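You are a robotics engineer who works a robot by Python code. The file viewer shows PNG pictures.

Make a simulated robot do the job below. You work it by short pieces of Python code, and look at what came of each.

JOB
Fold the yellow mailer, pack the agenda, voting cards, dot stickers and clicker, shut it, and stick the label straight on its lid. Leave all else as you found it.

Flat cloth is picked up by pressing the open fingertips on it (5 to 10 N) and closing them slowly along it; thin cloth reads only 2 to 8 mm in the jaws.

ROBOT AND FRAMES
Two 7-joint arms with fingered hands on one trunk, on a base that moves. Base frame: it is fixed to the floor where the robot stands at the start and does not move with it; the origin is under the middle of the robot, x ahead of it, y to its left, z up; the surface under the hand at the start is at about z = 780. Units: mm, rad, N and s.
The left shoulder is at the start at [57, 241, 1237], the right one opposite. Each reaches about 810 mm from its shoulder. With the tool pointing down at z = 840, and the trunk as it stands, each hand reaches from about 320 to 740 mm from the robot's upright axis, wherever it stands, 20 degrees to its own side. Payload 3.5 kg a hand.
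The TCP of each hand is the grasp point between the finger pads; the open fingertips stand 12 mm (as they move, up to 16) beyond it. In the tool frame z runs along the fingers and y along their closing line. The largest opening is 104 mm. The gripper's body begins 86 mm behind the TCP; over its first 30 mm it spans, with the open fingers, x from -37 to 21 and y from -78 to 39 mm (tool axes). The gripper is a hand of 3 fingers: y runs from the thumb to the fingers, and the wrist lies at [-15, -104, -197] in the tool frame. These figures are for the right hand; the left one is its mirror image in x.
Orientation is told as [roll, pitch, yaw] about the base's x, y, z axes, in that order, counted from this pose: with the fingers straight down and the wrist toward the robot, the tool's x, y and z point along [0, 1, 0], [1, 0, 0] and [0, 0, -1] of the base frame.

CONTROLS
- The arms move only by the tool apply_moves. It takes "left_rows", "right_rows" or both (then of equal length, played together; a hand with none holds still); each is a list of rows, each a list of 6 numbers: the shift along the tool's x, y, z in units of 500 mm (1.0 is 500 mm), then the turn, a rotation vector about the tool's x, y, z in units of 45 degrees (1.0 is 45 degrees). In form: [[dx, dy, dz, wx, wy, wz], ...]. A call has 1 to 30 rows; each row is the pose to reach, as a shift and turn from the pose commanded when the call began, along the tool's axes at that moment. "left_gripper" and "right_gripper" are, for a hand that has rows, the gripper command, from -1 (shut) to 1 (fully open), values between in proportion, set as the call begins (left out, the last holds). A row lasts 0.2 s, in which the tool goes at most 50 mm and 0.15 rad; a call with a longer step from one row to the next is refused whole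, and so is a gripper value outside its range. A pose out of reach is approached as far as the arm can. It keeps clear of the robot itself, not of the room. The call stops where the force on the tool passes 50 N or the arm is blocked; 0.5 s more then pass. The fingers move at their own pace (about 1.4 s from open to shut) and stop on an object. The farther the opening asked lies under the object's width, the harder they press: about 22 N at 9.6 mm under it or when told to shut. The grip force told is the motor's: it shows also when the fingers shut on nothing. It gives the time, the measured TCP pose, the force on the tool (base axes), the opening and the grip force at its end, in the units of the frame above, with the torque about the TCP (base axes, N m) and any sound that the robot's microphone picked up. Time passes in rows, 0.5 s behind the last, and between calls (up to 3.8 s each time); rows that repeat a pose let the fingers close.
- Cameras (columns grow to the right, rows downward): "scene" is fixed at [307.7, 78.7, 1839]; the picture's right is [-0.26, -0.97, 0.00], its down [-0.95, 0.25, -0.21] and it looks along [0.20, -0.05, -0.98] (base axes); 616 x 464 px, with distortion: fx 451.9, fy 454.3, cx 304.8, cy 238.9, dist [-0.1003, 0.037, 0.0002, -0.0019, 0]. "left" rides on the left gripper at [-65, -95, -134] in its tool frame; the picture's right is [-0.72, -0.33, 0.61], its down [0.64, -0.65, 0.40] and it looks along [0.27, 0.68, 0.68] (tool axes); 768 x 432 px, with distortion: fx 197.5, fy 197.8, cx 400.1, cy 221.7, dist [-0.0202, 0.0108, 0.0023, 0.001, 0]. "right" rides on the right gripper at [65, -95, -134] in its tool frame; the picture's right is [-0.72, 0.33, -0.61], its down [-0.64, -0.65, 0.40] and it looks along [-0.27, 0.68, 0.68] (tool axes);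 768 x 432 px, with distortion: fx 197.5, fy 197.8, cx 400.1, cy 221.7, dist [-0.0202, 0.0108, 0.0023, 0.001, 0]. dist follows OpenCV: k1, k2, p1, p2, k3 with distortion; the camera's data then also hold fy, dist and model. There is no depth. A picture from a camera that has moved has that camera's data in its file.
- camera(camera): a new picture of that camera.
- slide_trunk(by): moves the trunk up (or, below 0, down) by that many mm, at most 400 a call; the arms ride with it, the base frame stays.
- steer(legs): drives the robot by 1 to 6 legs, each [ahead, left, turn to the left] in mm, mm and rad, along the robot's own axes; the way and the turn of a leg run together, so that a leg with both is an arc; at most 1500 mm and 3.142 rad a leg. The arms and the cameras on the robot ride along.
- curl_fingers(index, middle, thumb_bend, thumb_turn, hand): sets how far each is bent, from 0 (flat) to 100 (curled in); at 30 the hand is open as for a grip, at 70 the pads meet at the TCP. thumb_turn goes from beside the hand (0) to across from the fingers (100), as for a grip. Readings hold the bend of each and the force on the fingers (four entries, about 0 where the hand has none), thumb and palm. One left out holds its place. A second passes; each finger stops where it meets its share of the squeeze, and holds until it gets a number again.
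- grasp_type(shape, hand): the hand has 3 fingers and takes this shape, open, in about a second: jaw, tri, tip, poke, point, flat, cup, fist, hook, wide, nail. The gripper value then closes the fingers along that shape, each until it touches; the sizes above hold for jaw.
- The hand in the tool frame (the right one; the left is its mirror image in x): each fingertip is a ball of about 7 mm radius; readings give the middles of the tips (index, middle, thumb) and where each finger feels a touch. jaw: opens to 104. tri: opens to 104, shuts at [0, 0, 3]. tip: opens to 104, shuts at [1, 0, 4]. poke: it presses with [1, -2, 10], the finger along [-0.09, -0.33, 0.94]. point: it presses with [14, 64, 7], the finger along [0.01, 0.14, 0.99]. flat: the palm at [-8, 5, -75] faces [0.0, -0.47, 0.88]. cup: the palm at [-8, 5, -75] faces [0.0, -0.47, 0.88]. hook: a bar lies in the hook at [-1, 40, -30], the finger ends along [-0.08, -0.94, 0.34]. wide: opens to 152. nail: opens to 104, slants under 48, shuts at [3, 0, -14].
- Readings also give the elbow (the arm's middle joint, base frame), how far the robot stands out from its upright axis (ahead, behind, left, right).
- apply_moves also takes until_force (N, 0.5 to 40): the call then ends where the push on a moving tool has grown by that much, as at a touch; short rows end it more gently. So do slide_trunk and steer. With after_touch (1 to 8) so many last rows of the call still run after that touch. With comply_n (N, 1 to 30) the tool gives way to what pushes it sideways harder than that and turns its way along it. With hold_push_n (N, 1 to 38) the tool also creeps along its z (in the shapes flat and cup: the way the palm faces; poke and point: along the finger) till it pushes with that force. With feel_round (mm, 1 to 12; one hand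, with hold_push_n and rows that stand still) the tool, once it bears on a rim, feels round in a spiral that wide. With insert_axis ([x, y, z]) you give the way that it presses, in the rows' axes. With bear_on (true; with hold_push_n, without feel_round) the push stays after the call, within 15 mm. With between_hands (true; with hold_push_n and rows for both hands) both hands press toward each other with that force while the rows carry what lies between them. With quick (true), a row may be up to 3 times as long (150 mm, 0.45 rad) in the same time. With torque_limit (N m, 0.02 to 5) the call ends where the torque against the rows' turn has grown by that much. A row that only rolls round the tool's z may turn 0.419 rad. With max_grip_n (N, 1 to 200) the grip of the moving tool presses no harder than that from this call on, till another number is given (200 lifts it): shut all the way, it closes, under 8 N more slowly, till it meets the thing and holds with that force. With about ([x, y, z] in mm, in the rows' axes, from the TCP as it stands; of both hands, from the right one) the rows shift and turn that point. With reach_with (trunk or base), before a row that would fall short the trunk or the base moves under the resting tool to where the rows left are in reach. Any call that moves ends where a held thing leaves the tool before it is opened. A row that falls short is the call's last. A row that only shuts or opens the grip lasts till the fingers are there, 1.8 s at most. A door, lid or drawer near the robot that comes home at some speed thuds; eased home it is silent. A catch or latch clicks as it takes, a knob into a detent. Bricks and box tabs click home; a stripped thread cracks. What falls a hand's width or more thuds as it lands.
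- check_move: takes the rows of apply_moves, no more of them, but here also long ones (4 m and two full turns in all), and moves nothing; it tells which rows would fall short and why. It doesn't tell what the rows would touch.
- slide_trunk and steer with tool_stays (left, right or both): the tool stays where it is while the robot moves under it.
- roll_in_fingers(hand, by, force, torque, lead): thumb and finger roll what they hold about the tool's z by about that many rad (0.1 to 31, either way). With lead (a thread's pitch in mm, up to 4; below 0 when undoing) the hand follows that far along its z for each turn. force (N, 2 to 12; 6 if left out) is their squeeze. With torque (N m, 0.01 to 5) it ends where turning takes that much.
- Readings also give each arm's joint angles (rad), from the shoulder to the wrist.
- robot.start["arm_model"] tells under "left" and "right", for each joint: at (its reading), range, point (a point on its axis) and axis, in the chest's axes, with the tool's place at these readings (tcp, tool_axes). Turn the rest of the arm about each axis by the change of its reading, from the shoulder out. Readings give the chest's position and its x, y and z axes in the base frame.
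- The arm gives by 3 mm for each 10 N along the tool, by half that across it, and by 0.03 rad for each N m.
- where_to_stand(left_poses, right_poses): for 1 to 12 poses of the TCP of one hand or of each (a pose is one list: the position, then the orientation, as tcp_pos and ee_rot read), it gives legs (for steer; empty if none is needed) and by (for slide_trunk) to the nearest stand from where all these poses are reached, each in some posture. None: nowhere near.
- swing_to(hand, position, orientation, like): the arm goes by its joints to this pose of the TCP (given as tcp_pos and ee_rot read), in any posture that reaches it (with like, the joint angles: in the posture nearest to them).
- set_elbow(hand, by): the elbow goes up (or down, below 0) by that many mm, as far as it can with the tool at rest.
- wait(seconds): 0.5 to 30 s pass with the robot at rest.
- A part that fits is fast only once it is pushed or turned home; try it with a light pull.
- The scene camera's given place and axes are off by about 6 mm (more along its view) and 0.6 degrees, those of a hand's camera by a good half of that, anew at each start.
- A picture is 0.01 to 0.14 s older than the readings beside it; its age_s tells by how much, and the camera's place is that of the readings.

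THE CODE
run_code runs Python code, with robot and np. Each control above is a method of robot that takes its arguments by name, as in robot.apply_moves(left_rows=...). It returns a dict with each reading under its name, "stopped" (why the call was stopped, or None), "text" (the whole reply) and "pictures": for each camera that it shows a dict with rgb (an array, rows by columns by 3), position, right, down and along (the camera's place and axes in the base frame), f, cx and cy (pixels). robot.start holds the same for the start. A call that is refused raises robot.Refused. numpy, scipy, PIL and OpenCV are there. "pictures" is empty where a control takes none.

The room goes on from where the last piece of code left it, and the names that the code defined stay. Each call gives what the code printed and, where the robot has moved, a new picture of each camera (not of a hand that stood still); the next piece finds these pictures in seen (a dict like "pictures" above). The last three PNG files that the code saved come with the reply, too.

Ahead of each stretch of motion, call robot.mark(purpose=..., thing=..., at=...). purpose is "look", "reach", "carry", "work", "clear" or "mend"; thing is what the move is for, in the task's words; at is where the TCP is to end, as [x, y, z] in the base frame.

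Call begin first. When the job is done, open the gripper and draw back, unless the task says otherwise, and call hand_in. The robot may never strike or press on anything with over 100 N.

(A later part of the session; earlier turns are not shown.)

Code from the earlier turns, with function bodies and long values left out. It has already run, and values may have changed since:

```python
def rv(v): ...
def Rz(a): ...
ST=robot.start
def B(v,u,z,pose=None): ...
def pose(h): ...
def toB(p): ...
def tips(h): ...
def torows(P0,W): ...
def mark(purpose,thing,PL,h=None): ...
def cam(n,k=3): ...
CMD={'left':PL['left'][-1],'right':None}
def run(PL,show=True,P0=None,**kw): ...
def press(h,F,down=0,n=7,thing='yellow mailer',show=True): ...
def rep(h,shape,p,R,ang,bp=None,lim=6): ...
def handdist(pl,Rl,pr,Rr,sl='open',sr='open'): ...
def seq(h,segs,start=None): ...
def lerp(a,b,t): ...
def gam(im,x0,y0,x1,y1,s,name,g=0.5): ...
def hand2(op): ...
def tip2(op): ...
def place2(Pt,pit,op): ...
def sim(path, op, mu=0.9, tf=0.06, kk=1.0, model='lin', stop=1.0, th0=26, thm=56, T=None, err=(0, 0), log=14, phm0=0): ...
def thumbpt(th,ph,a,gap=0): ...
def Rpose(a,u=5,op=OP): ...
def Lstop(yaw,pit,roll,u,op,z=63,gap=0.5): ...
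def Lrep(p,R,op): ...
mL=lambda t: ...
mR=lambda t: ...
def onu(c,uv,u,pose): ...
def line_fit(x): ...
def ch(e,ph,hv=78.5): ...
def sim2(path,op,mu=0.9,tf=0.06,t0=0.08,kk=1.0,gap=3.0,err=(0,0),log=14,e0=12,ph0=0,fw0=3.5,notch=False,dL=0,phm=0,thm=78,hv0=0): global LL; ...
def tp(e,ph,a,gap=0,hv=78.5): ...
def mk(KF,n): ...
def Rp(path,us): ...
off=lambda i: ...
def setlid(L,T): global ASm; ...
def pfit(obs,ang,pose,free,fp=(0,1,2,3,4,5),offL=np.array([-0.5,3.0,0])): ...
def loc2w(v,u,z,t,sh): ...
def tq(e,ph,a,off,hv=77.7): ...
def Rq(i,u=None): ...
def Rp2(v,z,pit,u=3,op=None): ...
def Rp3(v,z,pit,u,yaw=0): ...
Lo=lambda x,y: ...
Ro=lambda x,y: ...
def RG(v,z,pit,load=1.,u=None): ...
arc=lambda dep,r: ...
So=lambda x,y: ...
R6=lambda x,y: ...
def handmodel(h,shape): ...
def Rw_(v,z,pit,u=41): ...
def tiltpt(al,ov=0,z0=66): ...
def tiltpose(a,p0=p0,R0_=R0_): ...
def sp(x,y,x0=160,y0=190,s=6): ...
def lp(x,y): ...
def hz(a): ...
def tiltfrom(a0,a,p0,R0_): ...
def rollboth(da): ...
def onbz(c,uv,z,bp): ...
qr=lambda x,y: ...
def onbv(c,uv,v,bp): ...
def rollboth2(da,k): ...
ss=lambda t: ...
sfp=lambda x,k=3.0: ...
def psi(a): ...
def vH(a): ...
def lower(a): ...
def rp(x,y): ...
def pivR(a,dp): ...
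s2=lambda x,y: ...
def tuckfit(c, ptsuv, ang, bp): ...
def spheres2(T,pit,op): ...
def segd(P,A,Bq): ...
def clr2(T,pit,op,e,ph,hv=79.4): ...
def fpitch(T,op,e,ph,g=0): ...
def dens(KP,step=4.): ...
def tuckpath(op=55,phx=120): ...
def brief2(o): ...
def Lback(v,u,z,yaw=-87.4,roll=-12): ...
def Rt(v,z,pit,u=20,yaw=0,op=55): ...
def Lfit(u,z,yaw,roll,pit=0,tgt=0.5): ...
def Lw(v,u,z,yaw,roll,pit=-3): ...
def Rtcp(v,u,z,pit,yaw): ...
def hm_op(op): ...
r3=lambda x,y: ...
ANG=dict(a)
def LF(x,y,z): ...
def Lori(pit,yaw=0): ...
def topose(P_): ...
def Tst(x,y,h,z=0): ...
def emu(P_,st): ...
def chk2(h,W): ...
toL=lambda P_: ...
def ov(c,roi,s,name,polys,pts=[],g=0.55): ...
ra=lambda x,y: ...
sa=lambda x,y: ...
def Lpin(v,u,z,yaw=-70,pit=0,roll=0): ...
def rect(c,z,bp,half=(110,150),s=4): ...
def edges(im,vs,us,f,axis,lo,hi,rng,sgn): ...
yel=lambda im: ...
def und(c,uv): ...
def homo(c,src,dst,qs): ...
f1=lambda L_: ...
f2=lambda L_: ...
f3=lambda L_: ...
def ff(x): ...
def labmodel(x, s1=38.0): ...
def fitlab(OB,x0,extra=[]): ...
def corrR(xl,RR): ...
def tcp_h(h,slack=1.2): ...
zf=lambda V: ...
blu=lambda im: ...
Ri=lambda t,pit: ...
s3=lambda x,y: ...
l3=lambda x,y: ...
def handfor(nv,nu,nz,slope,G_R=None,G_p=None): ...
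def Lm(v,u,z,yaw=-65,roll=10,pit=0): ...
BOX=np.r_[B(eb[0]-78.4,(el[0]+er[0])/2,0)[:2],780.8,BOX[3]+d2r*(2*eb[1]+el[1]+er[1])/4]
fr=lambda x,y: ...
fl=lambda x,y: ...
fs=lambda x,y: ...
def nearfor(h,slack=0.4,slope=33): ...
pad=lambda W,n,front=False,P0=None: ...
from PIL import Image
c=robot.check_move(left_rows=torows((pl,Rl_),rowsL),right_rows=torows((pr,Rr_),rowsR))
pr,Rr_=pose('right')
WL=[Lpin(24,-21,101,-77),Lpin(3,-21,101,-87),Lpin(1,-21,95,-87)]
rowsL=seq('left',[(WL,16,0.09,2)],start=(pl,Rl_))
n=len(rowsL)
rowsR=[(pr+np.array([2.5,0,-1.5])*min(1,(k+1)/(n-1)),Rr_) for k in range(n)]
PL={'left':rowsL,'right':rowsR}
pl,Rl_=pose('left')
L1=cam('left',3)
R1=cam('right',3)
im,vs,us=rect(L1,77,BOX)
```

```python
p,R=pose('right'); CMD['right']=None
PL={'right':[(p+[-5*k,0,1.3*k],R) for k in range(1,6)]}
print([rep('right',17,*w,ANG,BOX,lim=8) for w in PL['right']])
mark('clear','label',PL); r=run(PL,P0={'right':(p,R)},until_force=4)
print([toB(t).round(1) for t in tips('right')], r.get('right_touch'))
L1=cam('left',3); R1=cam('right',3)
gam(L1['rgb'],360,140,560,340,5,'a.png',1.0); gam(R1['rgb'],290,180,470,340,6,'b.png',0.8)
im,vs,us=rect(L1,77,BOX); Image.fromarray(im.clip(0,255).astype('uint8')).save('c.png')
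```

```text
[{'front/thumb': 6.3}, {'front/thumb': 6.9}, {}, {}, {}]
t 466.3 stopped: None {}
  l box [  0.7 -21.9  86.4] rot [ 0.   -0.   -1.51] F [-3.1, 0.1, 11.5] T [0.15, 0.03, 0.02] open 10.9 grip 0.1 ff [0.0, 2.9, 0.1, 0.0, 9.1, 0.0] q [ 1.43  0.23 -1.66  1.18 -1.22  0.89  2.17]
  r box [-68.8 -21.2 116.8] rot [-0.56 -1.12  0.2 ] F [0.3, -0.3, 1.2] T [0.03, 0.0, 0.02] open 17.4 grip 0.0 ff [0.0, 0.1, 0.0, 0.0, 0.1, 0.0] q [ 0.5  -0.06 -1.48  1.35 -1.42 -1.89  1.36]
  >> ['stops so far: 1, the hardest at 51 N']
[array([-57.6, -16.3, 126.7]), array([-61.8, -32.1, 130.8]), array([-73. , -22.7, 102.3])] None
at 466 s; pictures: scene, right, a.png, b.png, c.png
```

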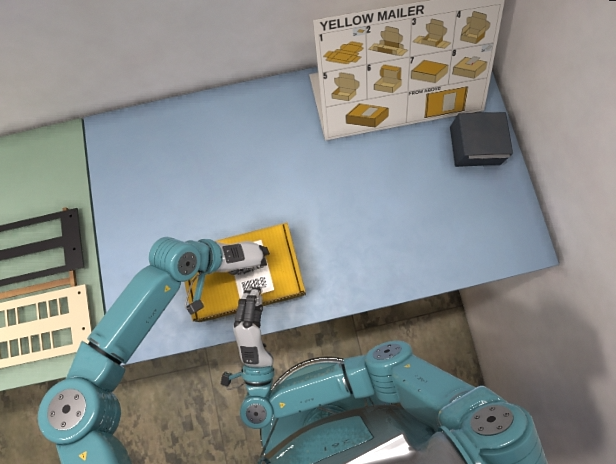

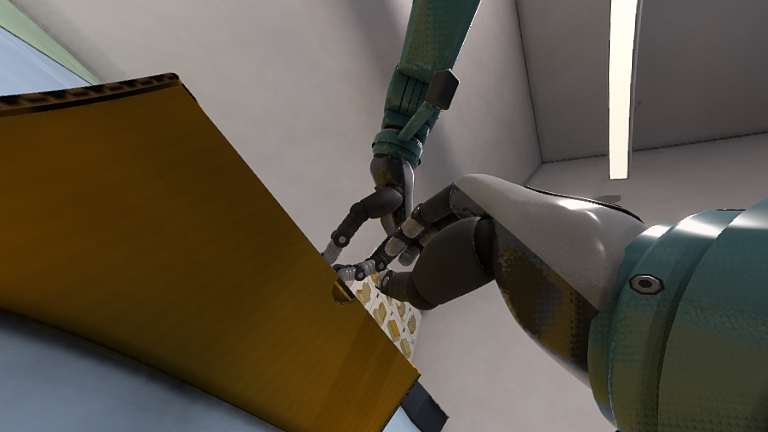

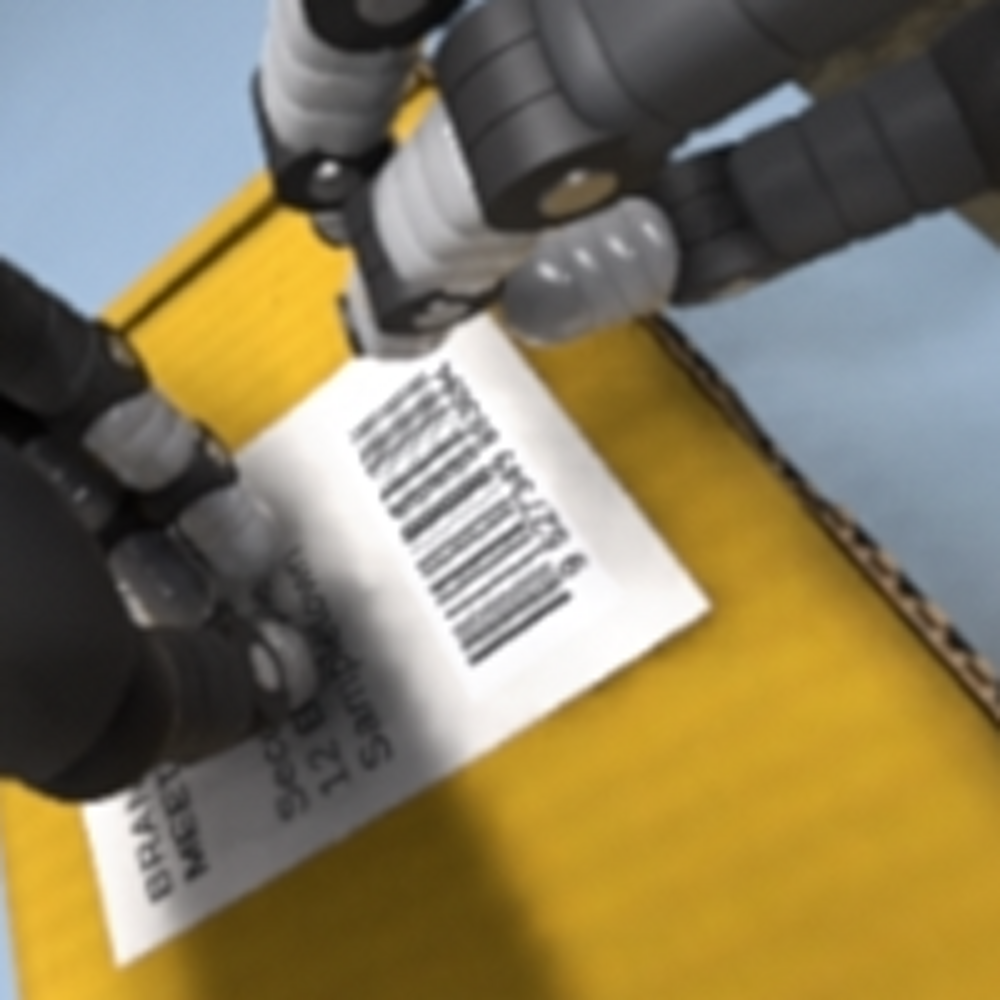

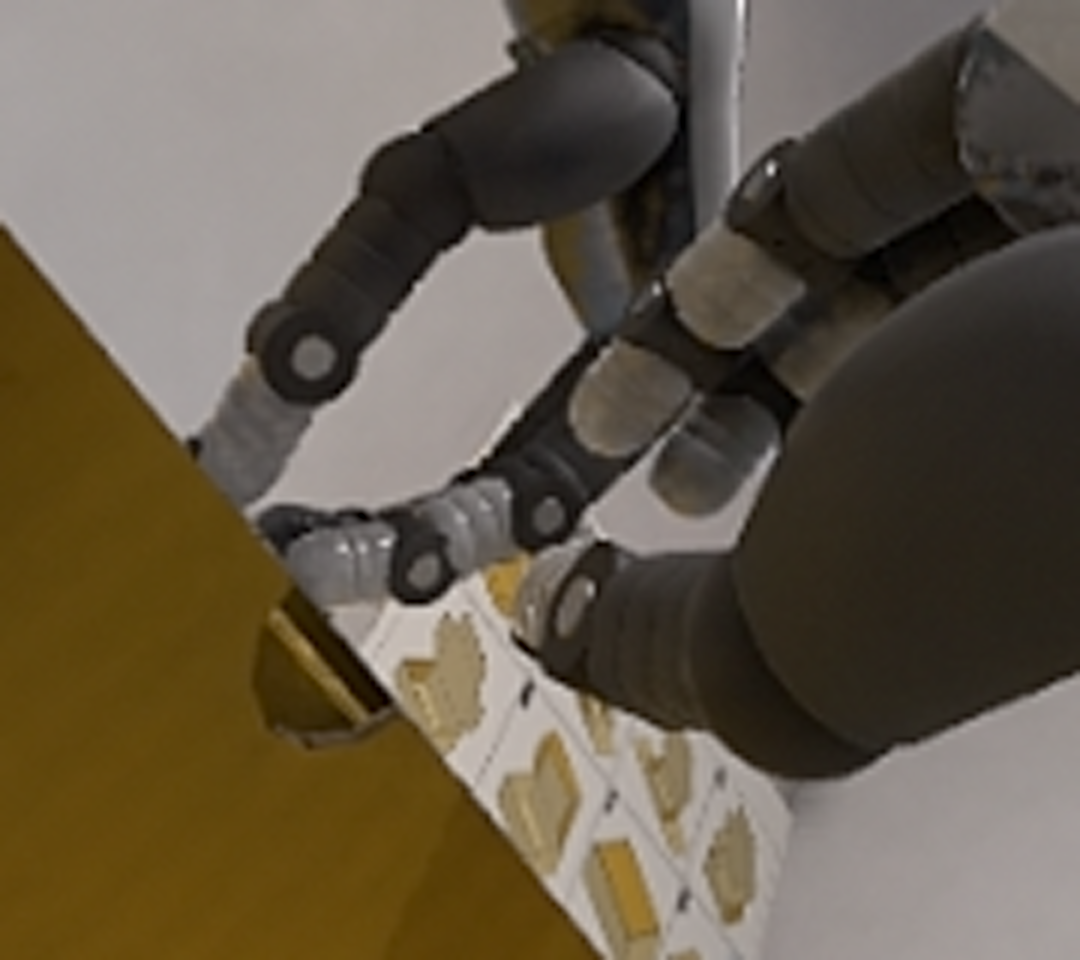

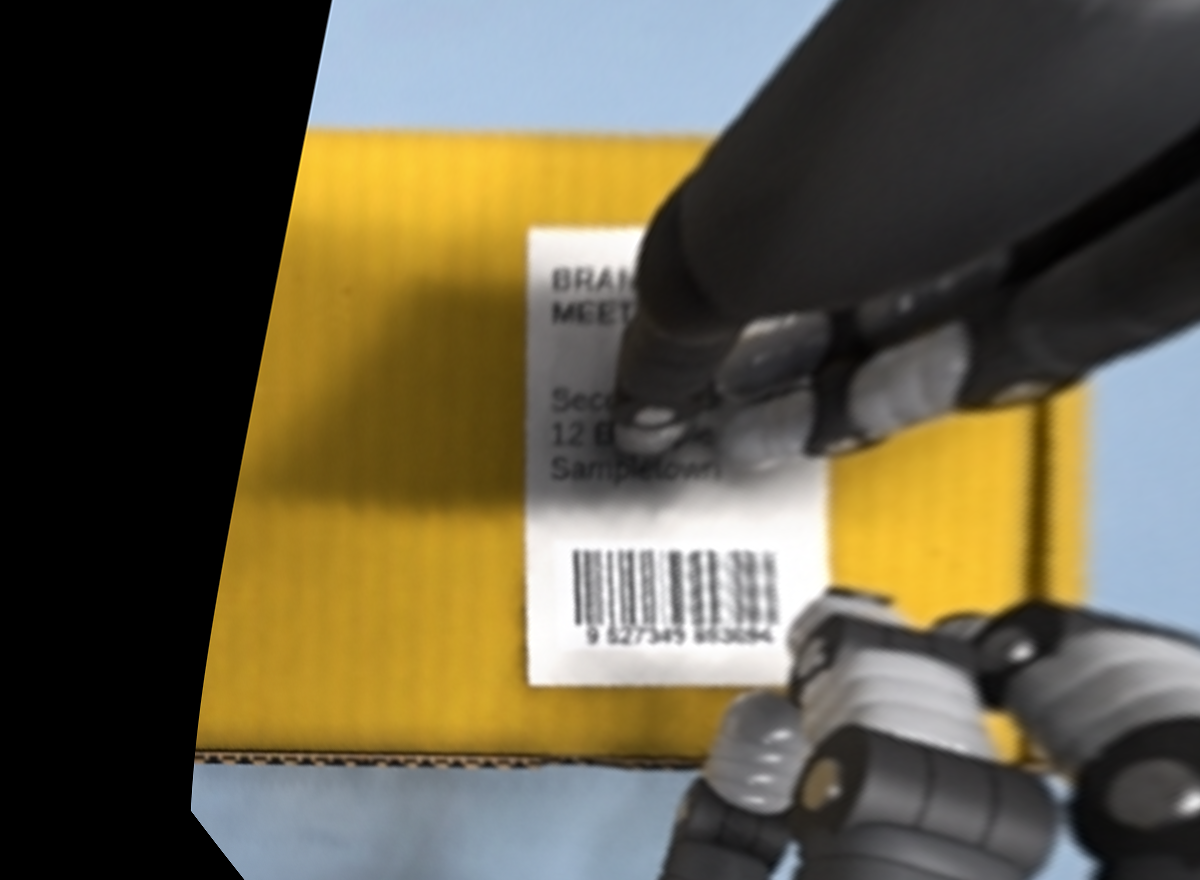

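```python
pl,Rl_=pose('left'); pr,Rr_=pose('right'); CMD['left']=None; CMD['right']=None
Rp=Rz(0.15)@rv([0,0.25,0])@Rr_
WRr=[(B(-70,-45,138),Rr_),(B(-58,-130,165),lerp((pr,Rr_),(pr,Rp),0.4)[1] if True else Rr_),(B(-15,-255,190),Rp)]
rowsR=seq('right',[(WRr,40,0.09,2)],start=(pr,Rr_))
WL=[(pl+[-2,0,13],Rl_),Lpin(-24,-21,102,-87),Lpin(-43,-21,99,-87),Lpin(-44,-21,92,-87)]
rowsL=seq('left',[(WL,17,0.09,2)],start=(pl,Rl_)); print(len(rowsR),len(rowsL))
n=max(len(rowsR),len(rowsL)+3)
PL={'left':pad(rowsL,n,True,(pl,Rl_)),'right':pad(rowsR,n)}
for (a,Ra),(b,Rb) in zip(PL['left'],PL['right']): print(toB(a).round(0),toB(b).round(0),handdist(a,Ra,b,Rb,10,17),handdist(a,Ra,b,Rb,10,'wide'),rep('right',17,b,Rb,ANG,BOX,lim=15),rep('right','wide',b,Rb,ANG,BOX,lim=15))
c=robot.check_move(left_rows=torows((pl,Rl_),PL['left']),right_rows=torows((pr,Rr_),PL['right'])); print(c['text'])
```

```text
8 5
[  1. -22.  86.] [-69. -35. 129.] (38.7, np.str_('thumb'), np.str_('index')) (20.0, np.str_('palm'), np.str_('index')) {} {}
[  1. -22.  86.] [-67. -65. 144.] (29.5, np.str_('index'), np.str_('index')) (35.2, np.str_('palm'), np.str_('index')) {} {}
[  1. -22.  86.] [ -62. -102.  156.] (40.3, np.str_('index'), np.str_('index')) (55.2, np.str_('palm'), np.str_('index')) {} {}
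[ -1. -22.  95.] [ -53. -140.  166.] (63.6, np.str_('index'), np.str_('index')) (74.0, np.str_('index'), np.str_('index')) {} {}
[-13. -21. 103.] [ -42. -177.  174.] (89.4, np.str_('index'), np.str_('index')) (93.4, np.str_('index'), np.str_('index')) {} {}
[-27. -21. 105.] [ -29. -214.  182.] (120.2, np.str_('index'), np.str_('index')) (120.6, np.str_('index'), np.str_('index')) {} {}
[-42. -21. 102.] [ -19. -242.  187.] (139.0, np.str_('index'), np.str_('cam')) (139.0, np.str_('index'), np.str_('cam')) {} {}
[-44. -21.  96.] [ -15. -255.  190.] (143.7, np.str_('index'), np.str_('cam')) (143.7, np.str_('index'), np.str_('cam')) {} {}
every row is in reach
left fingertips at the last pose, as now bent (base frame): [[430.0, 159.0, 869.0], [447.0, 160.0, 868.0], [435.0, 184.0, 869.0]]
right fingertips at the last pose, as now bent (base frame): [[478.0, -56.0, 976.0], [477.0, -72.0, 982.0], [458.0, -67.0, 956.0]]
at 466 s; pictures: scene
```

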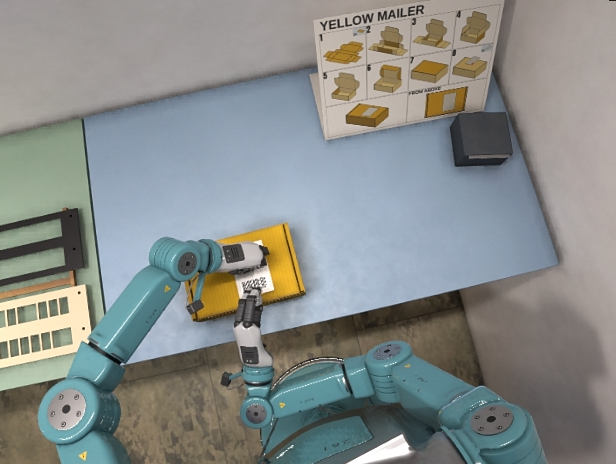

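```python
mark('reach','label',PL,'left'); r=run(PL,P0={'left':(pl,Rl_),'right':(pr,Rr_)},right_gripper=1.0)
print([toB(t).round(1) for t in tips('left')])
L1=cam('left',3)
im,vs,us=rect(L1,77.5,BOX); Image.fromarray(im.clip(0,255).astype('uint8')).save('c.png')
```

```text
t 468.3 stopped: None {}
  l box [-44.6 -18.9  91.4] rot [-0.    0.   -1.52] F [0.7, -0.3, -0.8] T [0.04, -0.02, -0.01] open 8.3 grip 0.0 ff [0.0, 0.0, 0.0, 0.0, 0.0, 0.0] q [ 1.47  0.35 -1.73  1.46 -1.3   0.81  2.35]
  r box [ -12.6 -253.1  188.1] rot [-0.48 -0.87  0.28] F [0.6, 0.7, -0.4] T [-0.03, 0.01, -0.01] open 151.5 grip 0.0 ff [0.0, 0.0, 0.0, 0.0, 0.1, 0.1] q [ 0.31  0.86 -1.03  2.39 -1.   -1.51  1.17]
  >> ['stops so far: 1, the hardest at 51 N']
[array([-49.7, -31. ,  87.1]), array([-33.5, -29.7,  87. ]), array([-45.4,  -5.4,  88. ])]
at 468 s; pictures: scene, right, left, c.png
```

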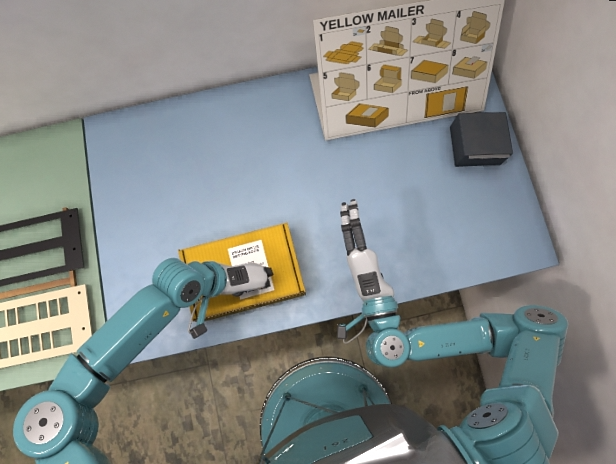

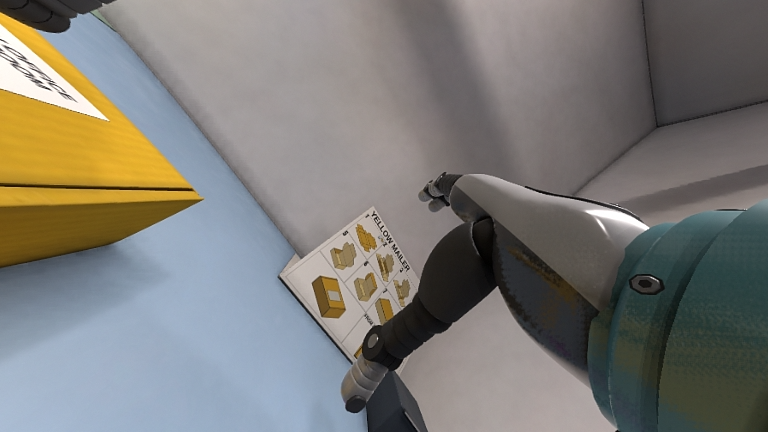

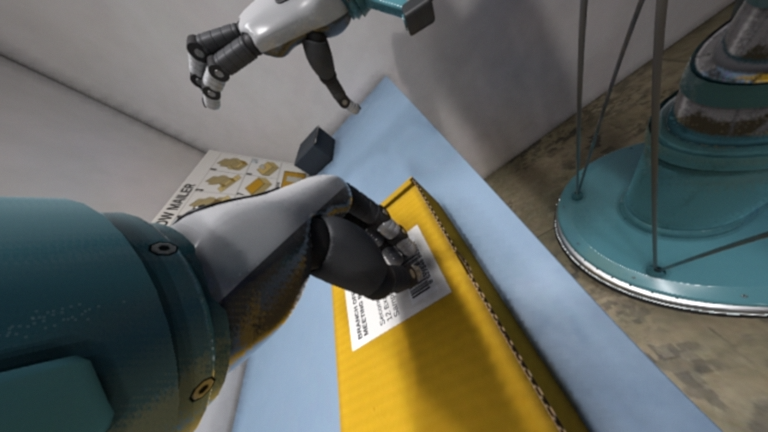

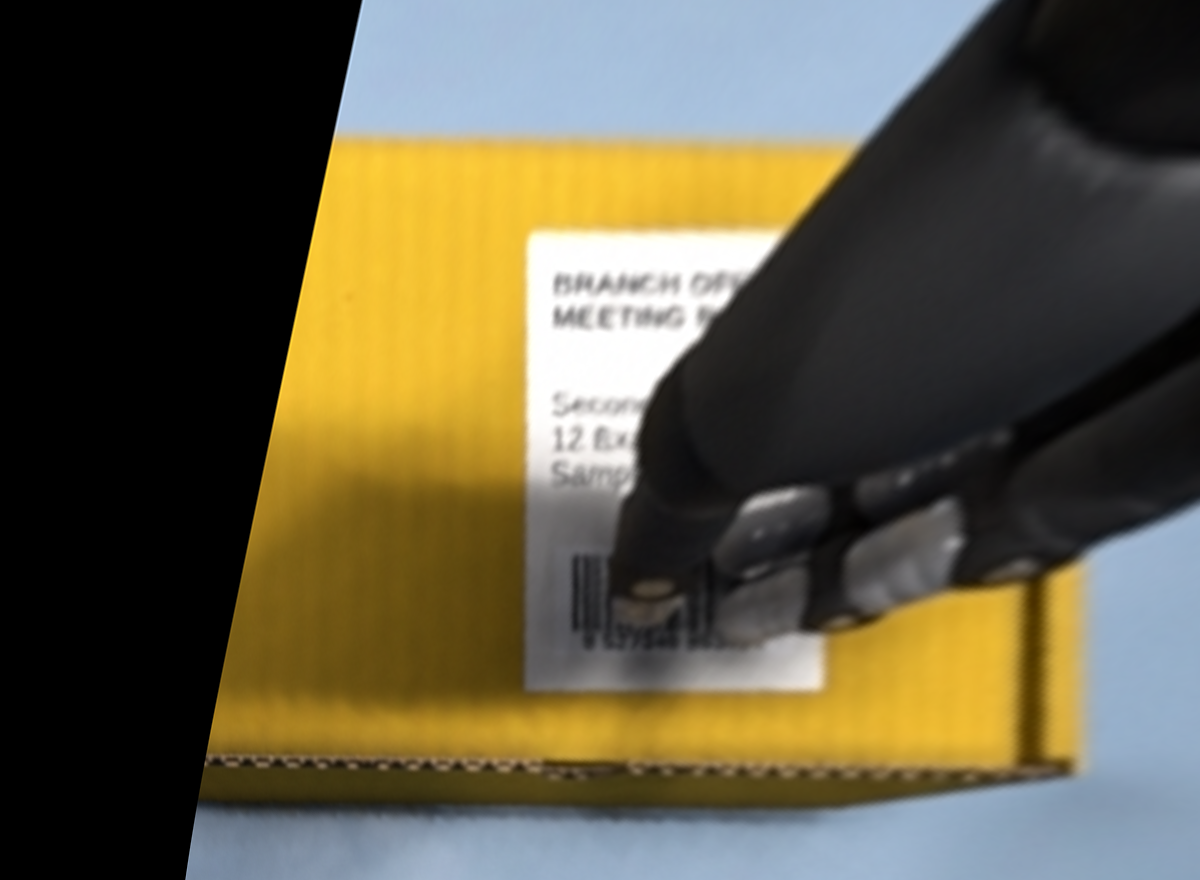

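```python
r=press('left',12,down=7,n=8,thing='label')
pl,Rl_=pose('left')
print([toB(t).round(1) for t in tips('left')], [toB(pl+Rl_@np.array(t)).round(1) for t in (r.get('left_touch') or []) if t is not None])
R1=cam('right',3); gam(R1['rgb'],0,0,260,280,4,'b.png',1.0)
```

```text
t 470.5 stopped: None {}
  l box [-42.5 -21.2  86.3] rot [-0.    0.   -1.52] F [0.0, -1.0, 10.3] T [-0.13, 0.03, 0.05] open 11.6 grip 0.0 ff [8.2, 1.5, 0.1, 0.0, 0.1, 0.0] q [ 1.45  0.34 -1.73  1.44 -1.3   0.8   2.33]
  r box [ -15.2 -254.2  189.2] rot [-0.49 -0.88  0.28] F [0.5, 0.8, -0.1] T [0.0, -0.05, -0.02] open 151.5 grip 0.1 ff [0.0, 0.1, 0.1, 0.0, 0.0, 0.0] q [ 0.31  0.85 -1.04  2.38 -1.   -1.52  1.17]
  >> ['stops so far: 1, the hardest at 51 N']
[array([-47.9, -32.8,  82.5]), array([-31.2, -30.6,  83. ]), array([-43.7,  -9.4,  84.8])] [array([-47.4, -33.8,  74.5]), array([-27.8, -28.8,  76.3])]
at 470 s; pictures: scene, left, b.png
```

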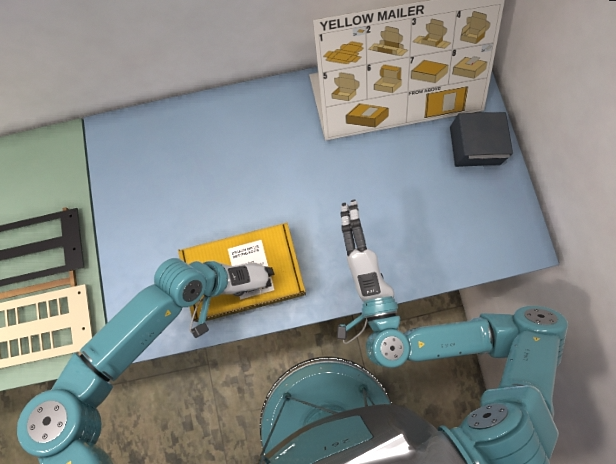

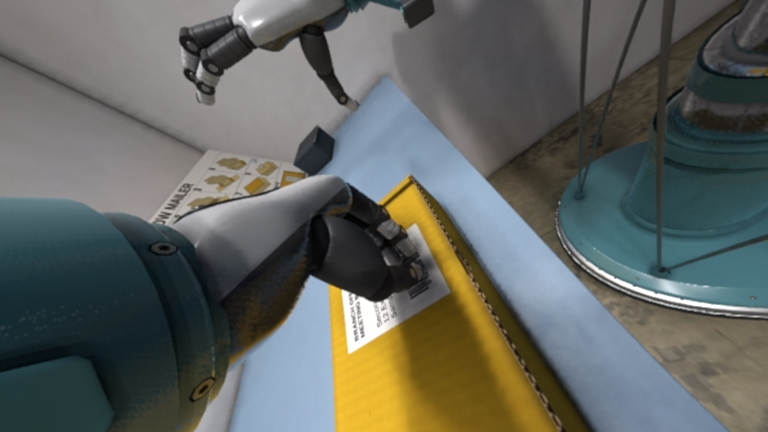

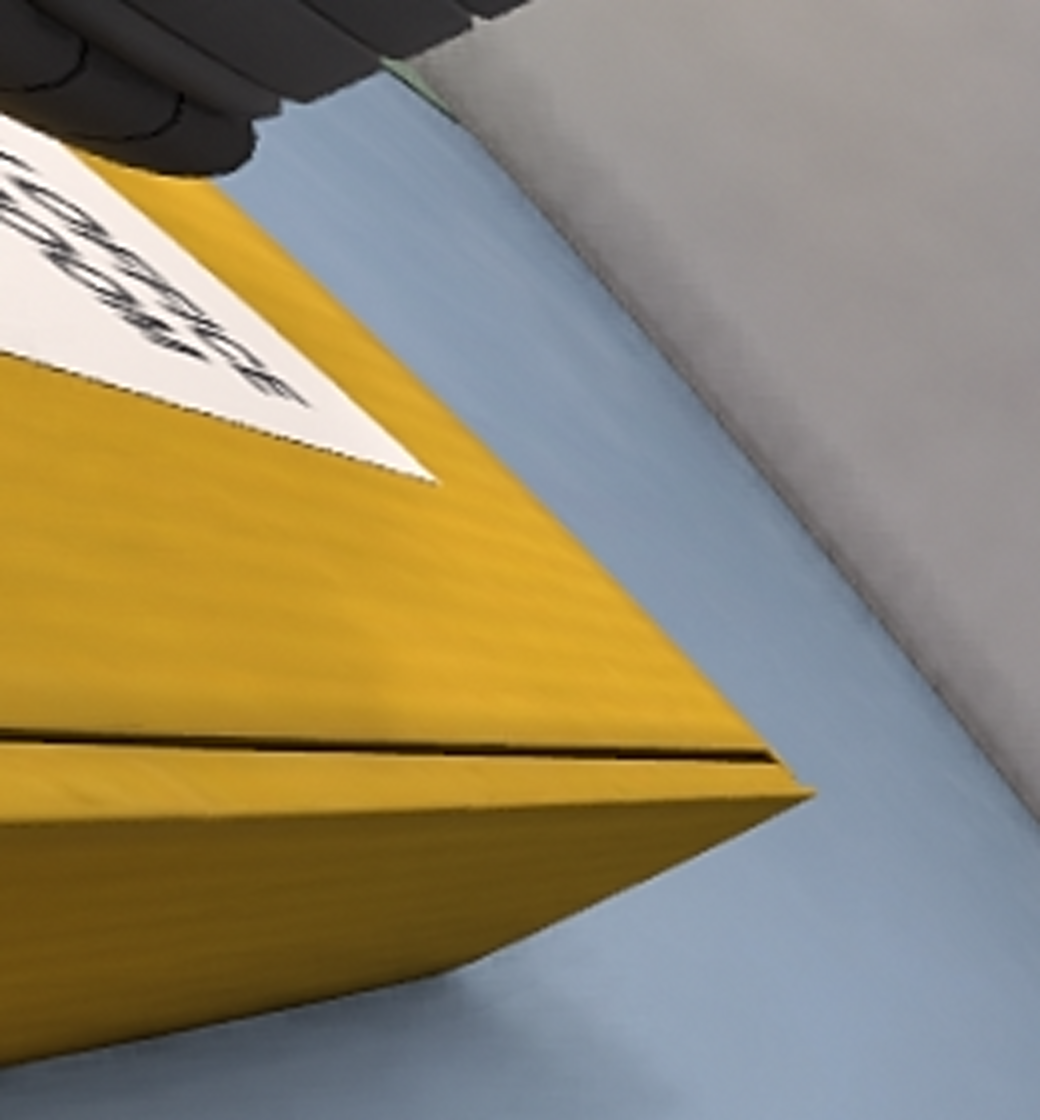

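```python
pl,Rl_=pose('left'); CMD['left']=None
WL=[(pl+[3,0,14],Rl_),Lpin(-5,-21,103,-86),Lpin(29,-21,100,-85),Lpin(31,-21,92,-85)]
PL={'left':seq('left',[(WL,24,0.09,2)],start=(pl,Rl_))}
print([toB(a).round(0) for a,_ in PL['left']])
mark('reach','label',PL); r=run(PL,P0={'left':(pl,Rl_)})
if not r['stopped']:
    dn=max(3,min(toB(t)[2] for t in tips('left'))-81.5); print('down',dn)
    r=press('left',12,down=dn,n=7,thing='label')
    pl,Rl_=pose('left')
    print([toB(t).round(1) for t in tips('left')], [toB(pl+Rl_@np.array(t)).round(1) for t in (r.get('left_touch') or []) if t is not None])
```

```text
[array([-38., -21.,  98.]), array([-17., -21., 105.]), array([  4., -21., 106.]), array([ 26., -21., 103.]), array([ 31., -21.,  96.])]
t 471.9 stopped: None {}
  l box [ 29.2 -20.6  89.3] rot [ 0.   -0.   -1.48] F [0.1, 0.0, -0.1] T [0.02, 0.02, -0.01] open 9.0 grip 0.1 ff [0.1, 0.1, 0.0, 0.0, 0.1, 0.0] q [ 1.43  0.15 -1.62  0.99 -1.18  0.95  2.09]
  r box [ -14.8 -254.   189.1] rot [-0.48 -0.87  0.28] F [0.2, 0.3, -0.1] T [-0.04, 0.01, 0.0] open 151.5 grip 0.0 ff [0.0, 0.0, 0.0, 0.0, 0.0, 0.0] q [ 0.31  0.85 -1.04  2.38 -1.   -1.52  1.17]
  >> ['stops so far: 1, the hardest at 51 N']
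down 3.945619397377982
t 473.9 stopped: None {}
  l box [ 31.8 -19.8  88. ] rot [ 0.01  0.   -1.49] F [-0.9, 1.0, 11.9] T [0.16, 0.04, -0.04] open 11.2 grip 0.1 ff [0.7, 1.0, 0.0, 0.0, 10.4, 0.0] q [ 1.42  0.15 -1.62  0.98 -1.18  0.95  2.09]
  r box [ -15.6 -254.   189.5] rot [-0.49 -0.88  0.28] F [0.1, -0.5, 0.8] T [0.02, 0.01, -0.05] open 151.5 grip 0.0 ff [0.0, 0.1, 0.1, 0.1, 0.0, 0.0] q [ 0.31  0.85 -1.04  2.38 -1.   -1.52  1.17]
  >> ['stops so far: 1, the hardest at 51 N']
[array([ 26.9, -32.4,  85. ]), array([ 43.6, -30.5,  84.2]), array([31. , -7.2, 84.9])] [array([ 22.9, -32.2,  76.6]), array([ 44.3, -28.7,  77.5]), array([26.7, -4.1, 76. ])]
at 474 s; pictures: scene, left
```

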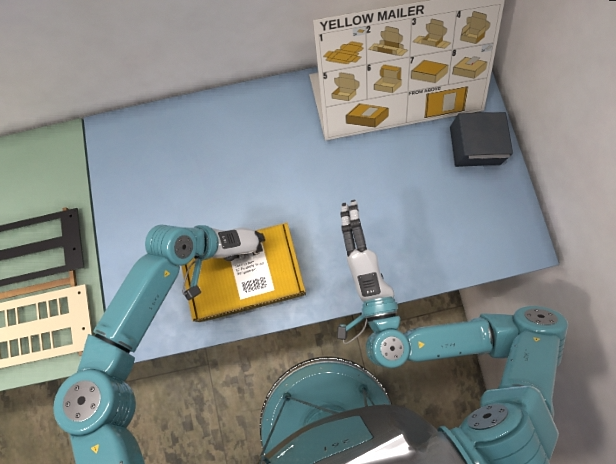

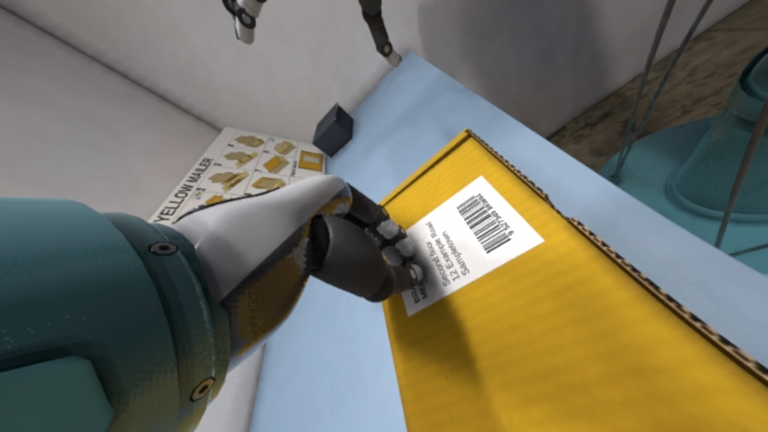

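```python
pl,Rl_=pose('left'); CMD['left']=None
W1=seq('left',[([(pl+[0,3,22],Rl_),Lpin(30,25,150,-78)],32,0.09,2)],start=(pl,Rl_))
W2=seq('left',[([Lpin(25,110,195,-62),Lpin(10,215,215,-45)],42,0.12,2)],start=W1[-1])
print(len(W1),len(W2)); c=robot.check_move(left_rows=torows((pl,Rl_),W1+W2)); print(c['text'])
if 'every row is in reach' in c['text']:
    mark('clear','label',{'left':W1+W2}); r=run({'left':W1},P0={'left':(pl,Rl_)})
    L1=cam('left',4)
    if not r['stopped']: r=run({'left':W2},left_gripper=1.0)
    im,vs,us=rect(L1,78,BOX); Image.fromarray(im.clip(0,255).astype('uint8')).save('c.png')
```

```text
4 7
every row is in reach
left fingertips at the last pose, as now bent (base frame): [[492.0, 393.0, 990.0], [504.0, 405.0, 990.0], [478.0, 415.0, 991.0]]
t 475.4 stopped: None {}
  l box [ 28.4  25.  148. ] rot [-0.   -0.   -1.36] F [-0.3, 0.9, -0.1] T [0.02, 0.01, 0.01] open 8.8 grip 0.2 ff [0.0, 0.1, 0.1, 0.0, 0.1, 0.1] q [ 1.54  0.34 -1.63  1.24 -1.19  0.94  2.31]
  r box [ -14.9 -254.   189.1] rot [-0.49 -0.87  0.28] F [0.2, -0.2, -0.7] T [-0.01, 0.02, 0.01] open 151.5 grip 0.1 ff [0.0, 0.0, 0.1, 0.0, 0.0, 0.0] q [ 0.31  0.85 -1.04  2.38 -1.   -1.52  1.17]
  >> ['stops so far: 1, the hardest at 51 N']
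t 477.2 stopped: None {}
  l box [ 13.  214.3 218.3] rot [ 0.    0.   -0.78] F [0.6, -0.8, 0.2] T [0.02, 0.0, 0.01] open 101.4 grip 0.0 ff [0.1, 0.0, 0.0, 0.1, 0.0, 0.0] q [ 1.74  0.88 -1.69  1.6  -1.34  0.87  2.8 ]
  r box [ -14.9 -254.   189. ] rot [-0.49 -0.87  0.28] F [-0.3, 0.5, 0.0] T [-0.02, 0.01, 0.01] open 151.5 grip 0.1 ff [0.0, 0.1, 0.0, 0.0, 0.0, 0.0] q [ 0.31  0.85 -1.04  2.38 -1.   -1.52  1.17]
  >> ['stops so far: 1, the hardest at 51 N']
at 477 s; pictures: scene, left, c.png
```

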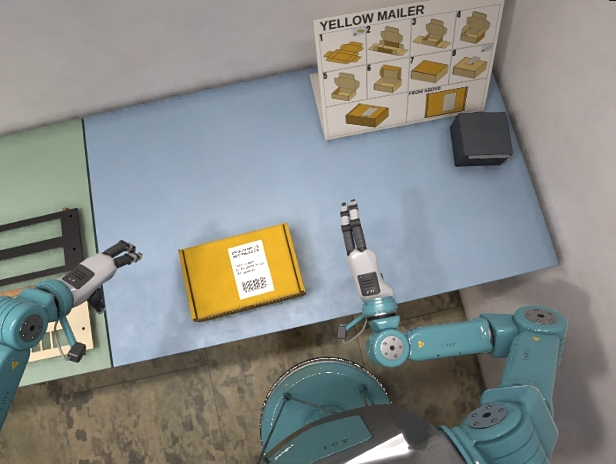

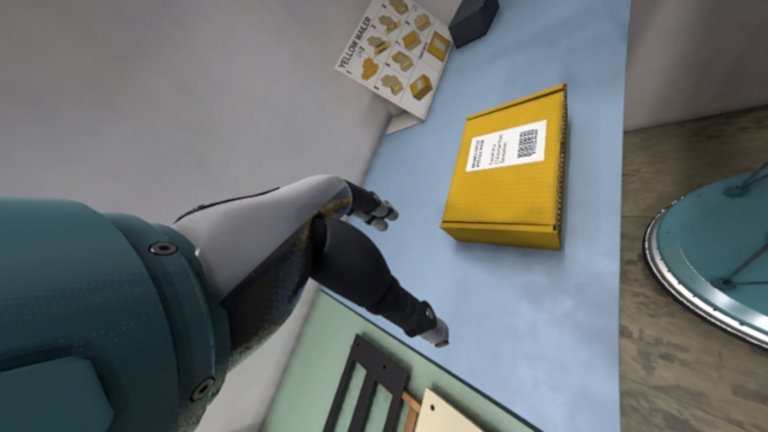

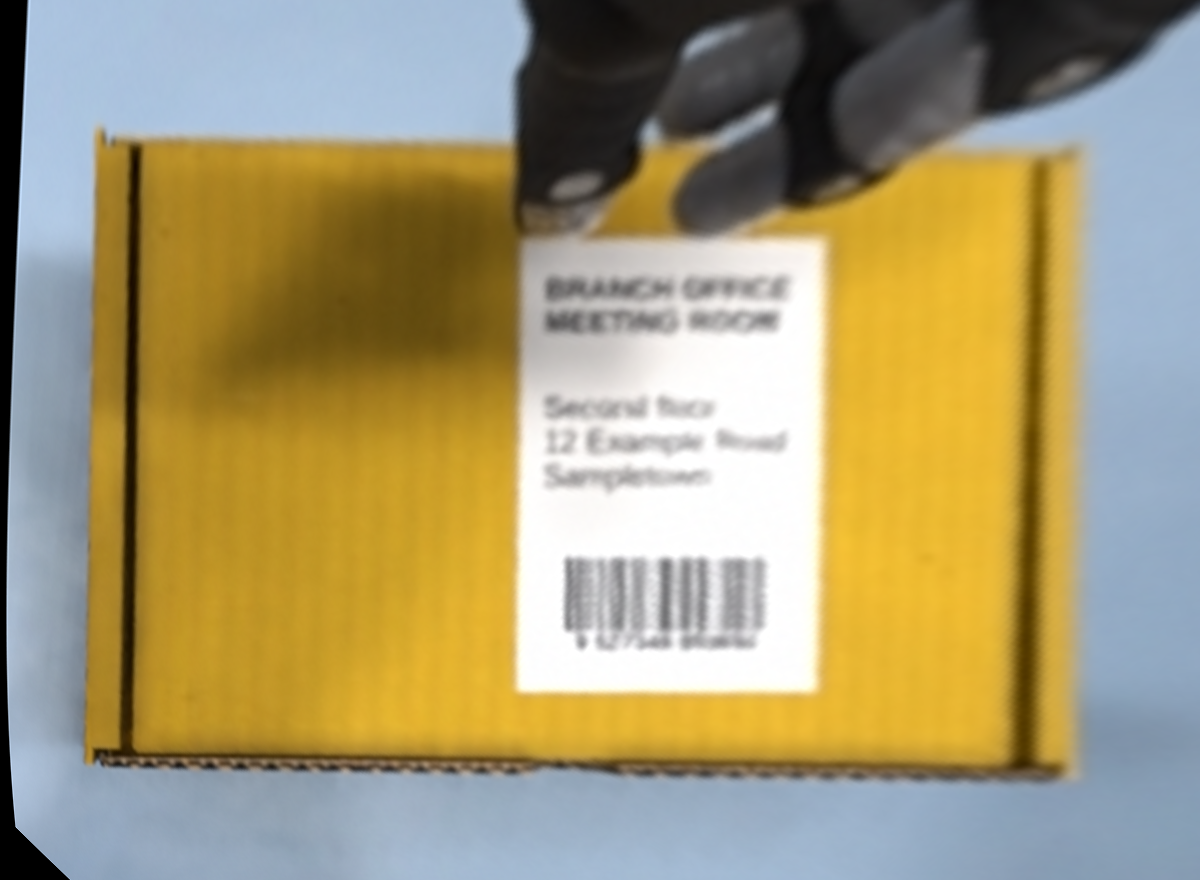

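```python
S1=cam('scene',6); L2=cam('left',4)
for nm,c in (('scene',S1),('left',L1)):
    im,vs,us=rect(c,78,BOX); wb=lambda a:a[...,2]
    le=edges(im,vs,us,wb,'u',14.5,27,np.arange(-55,45,5),1); re=edges(im,vs,us,wb,'u',-64,-52,np.arange(-55,45,5),-1)
    ne=edges(im,vs,us,wb,'v',-70,-57,np.arange(-50,14,5),-1)
    be=edges(im,vs,us,yel,'v',66,86,np.r_[np.arange(30,105,5),np.arange(-100,-80,5)],1)
    print(nm,'label left',le,'right',re,'near',ne,'lid back edge',be)
    if nm=='scene': Image.fromarray(im.clip(0,255).astype('uint8')).save('a.png')
s0=robot.start['pictures']['scene']['rgb']; s1=S1['rgb']
Image.fromarray(np.hstack([np.asarray(s0),np.asarray(s1).clip(0,255)]).astype('uint8')).resize((1848,696),Image.LANCZOS).save('b.png')
gam(L2['rgb'],330,0,630,270,4,'c.png',1.0)
```

```text
scene label left (17.6, 0.28) right (-59.4, 0.25) near (-62.4, 0.14) lid back edge (76.0, -0.75)
left label left (20.5, -0.68) right (-55.6, -1.18) near (-63.0, 0.03) lid back edge (73.4, -1.07)
at 477 s; pictures: a.png, b.png, c.png
```

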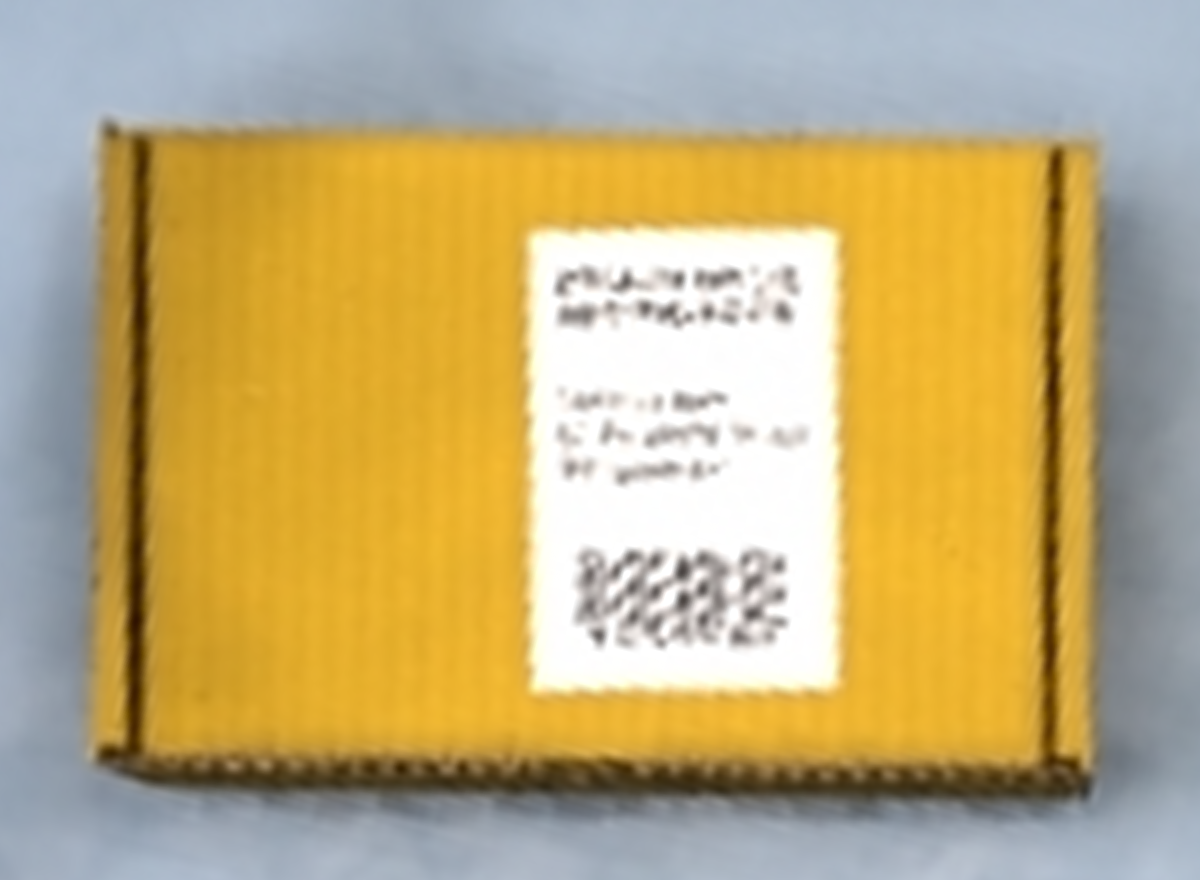

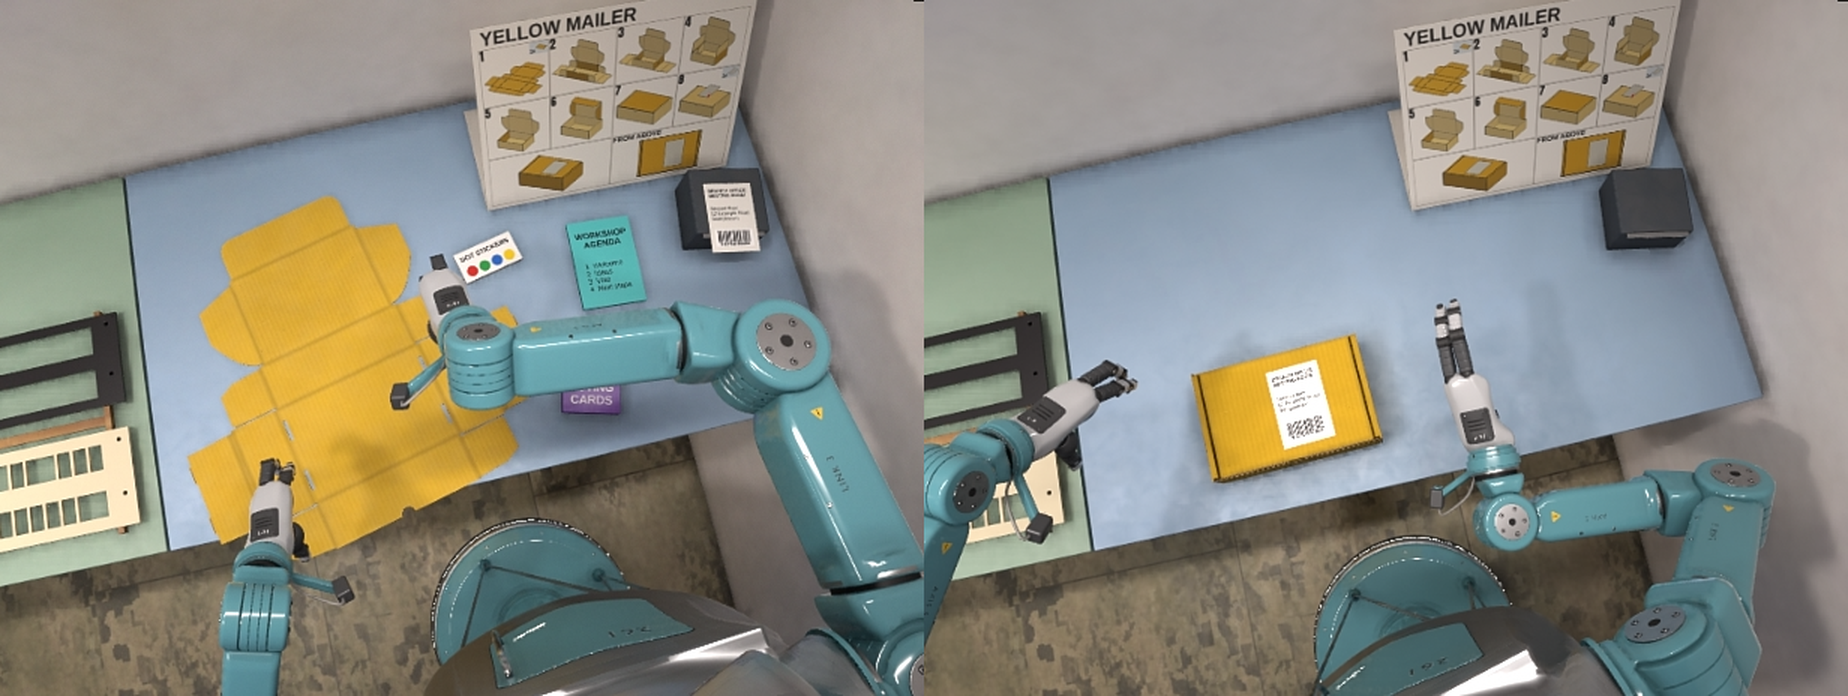

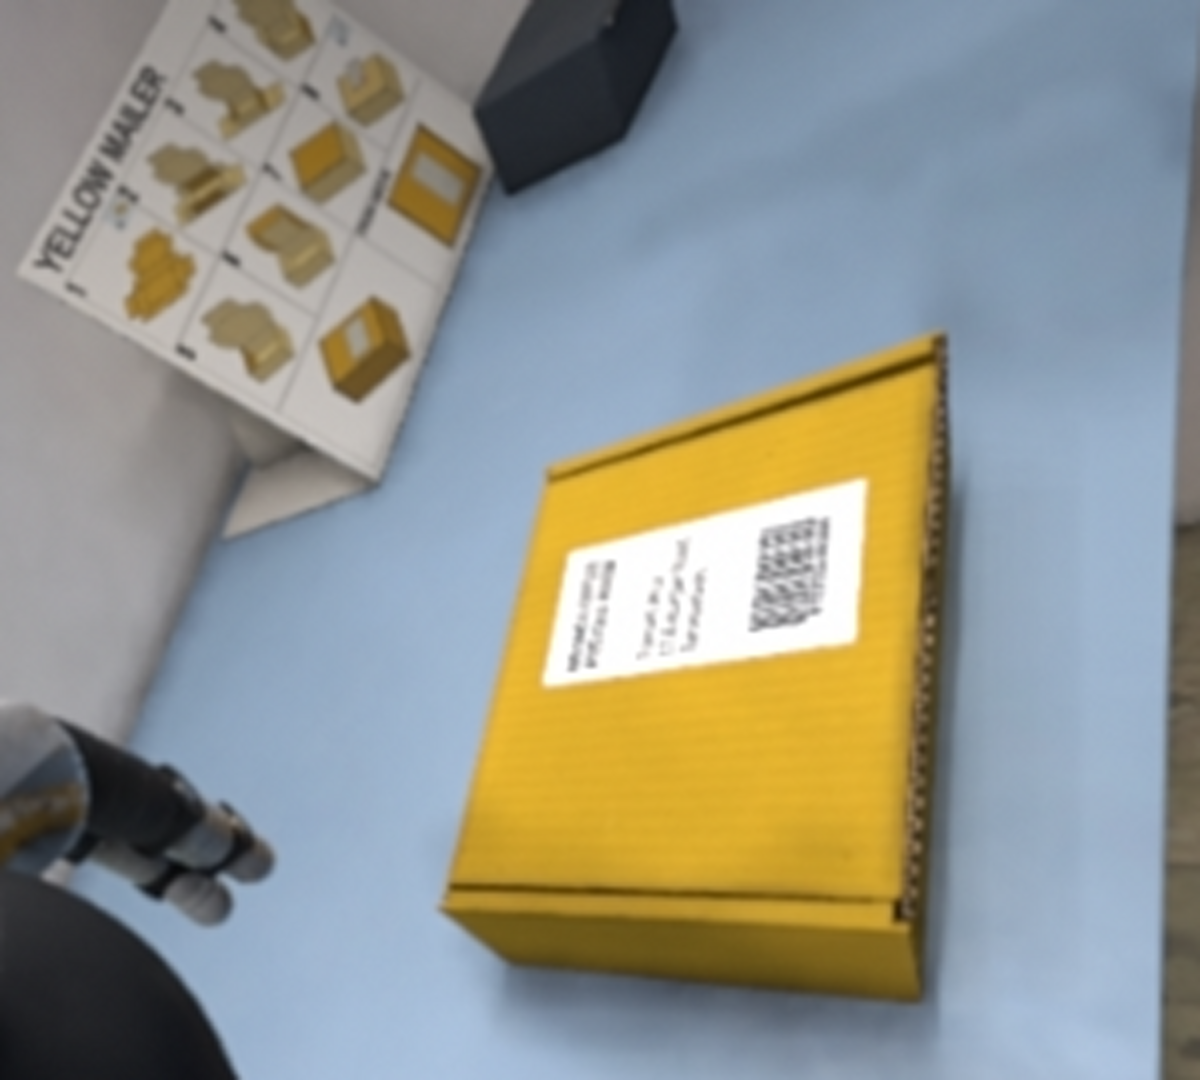

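Request:
hand_in()

```text
Handed in.
```

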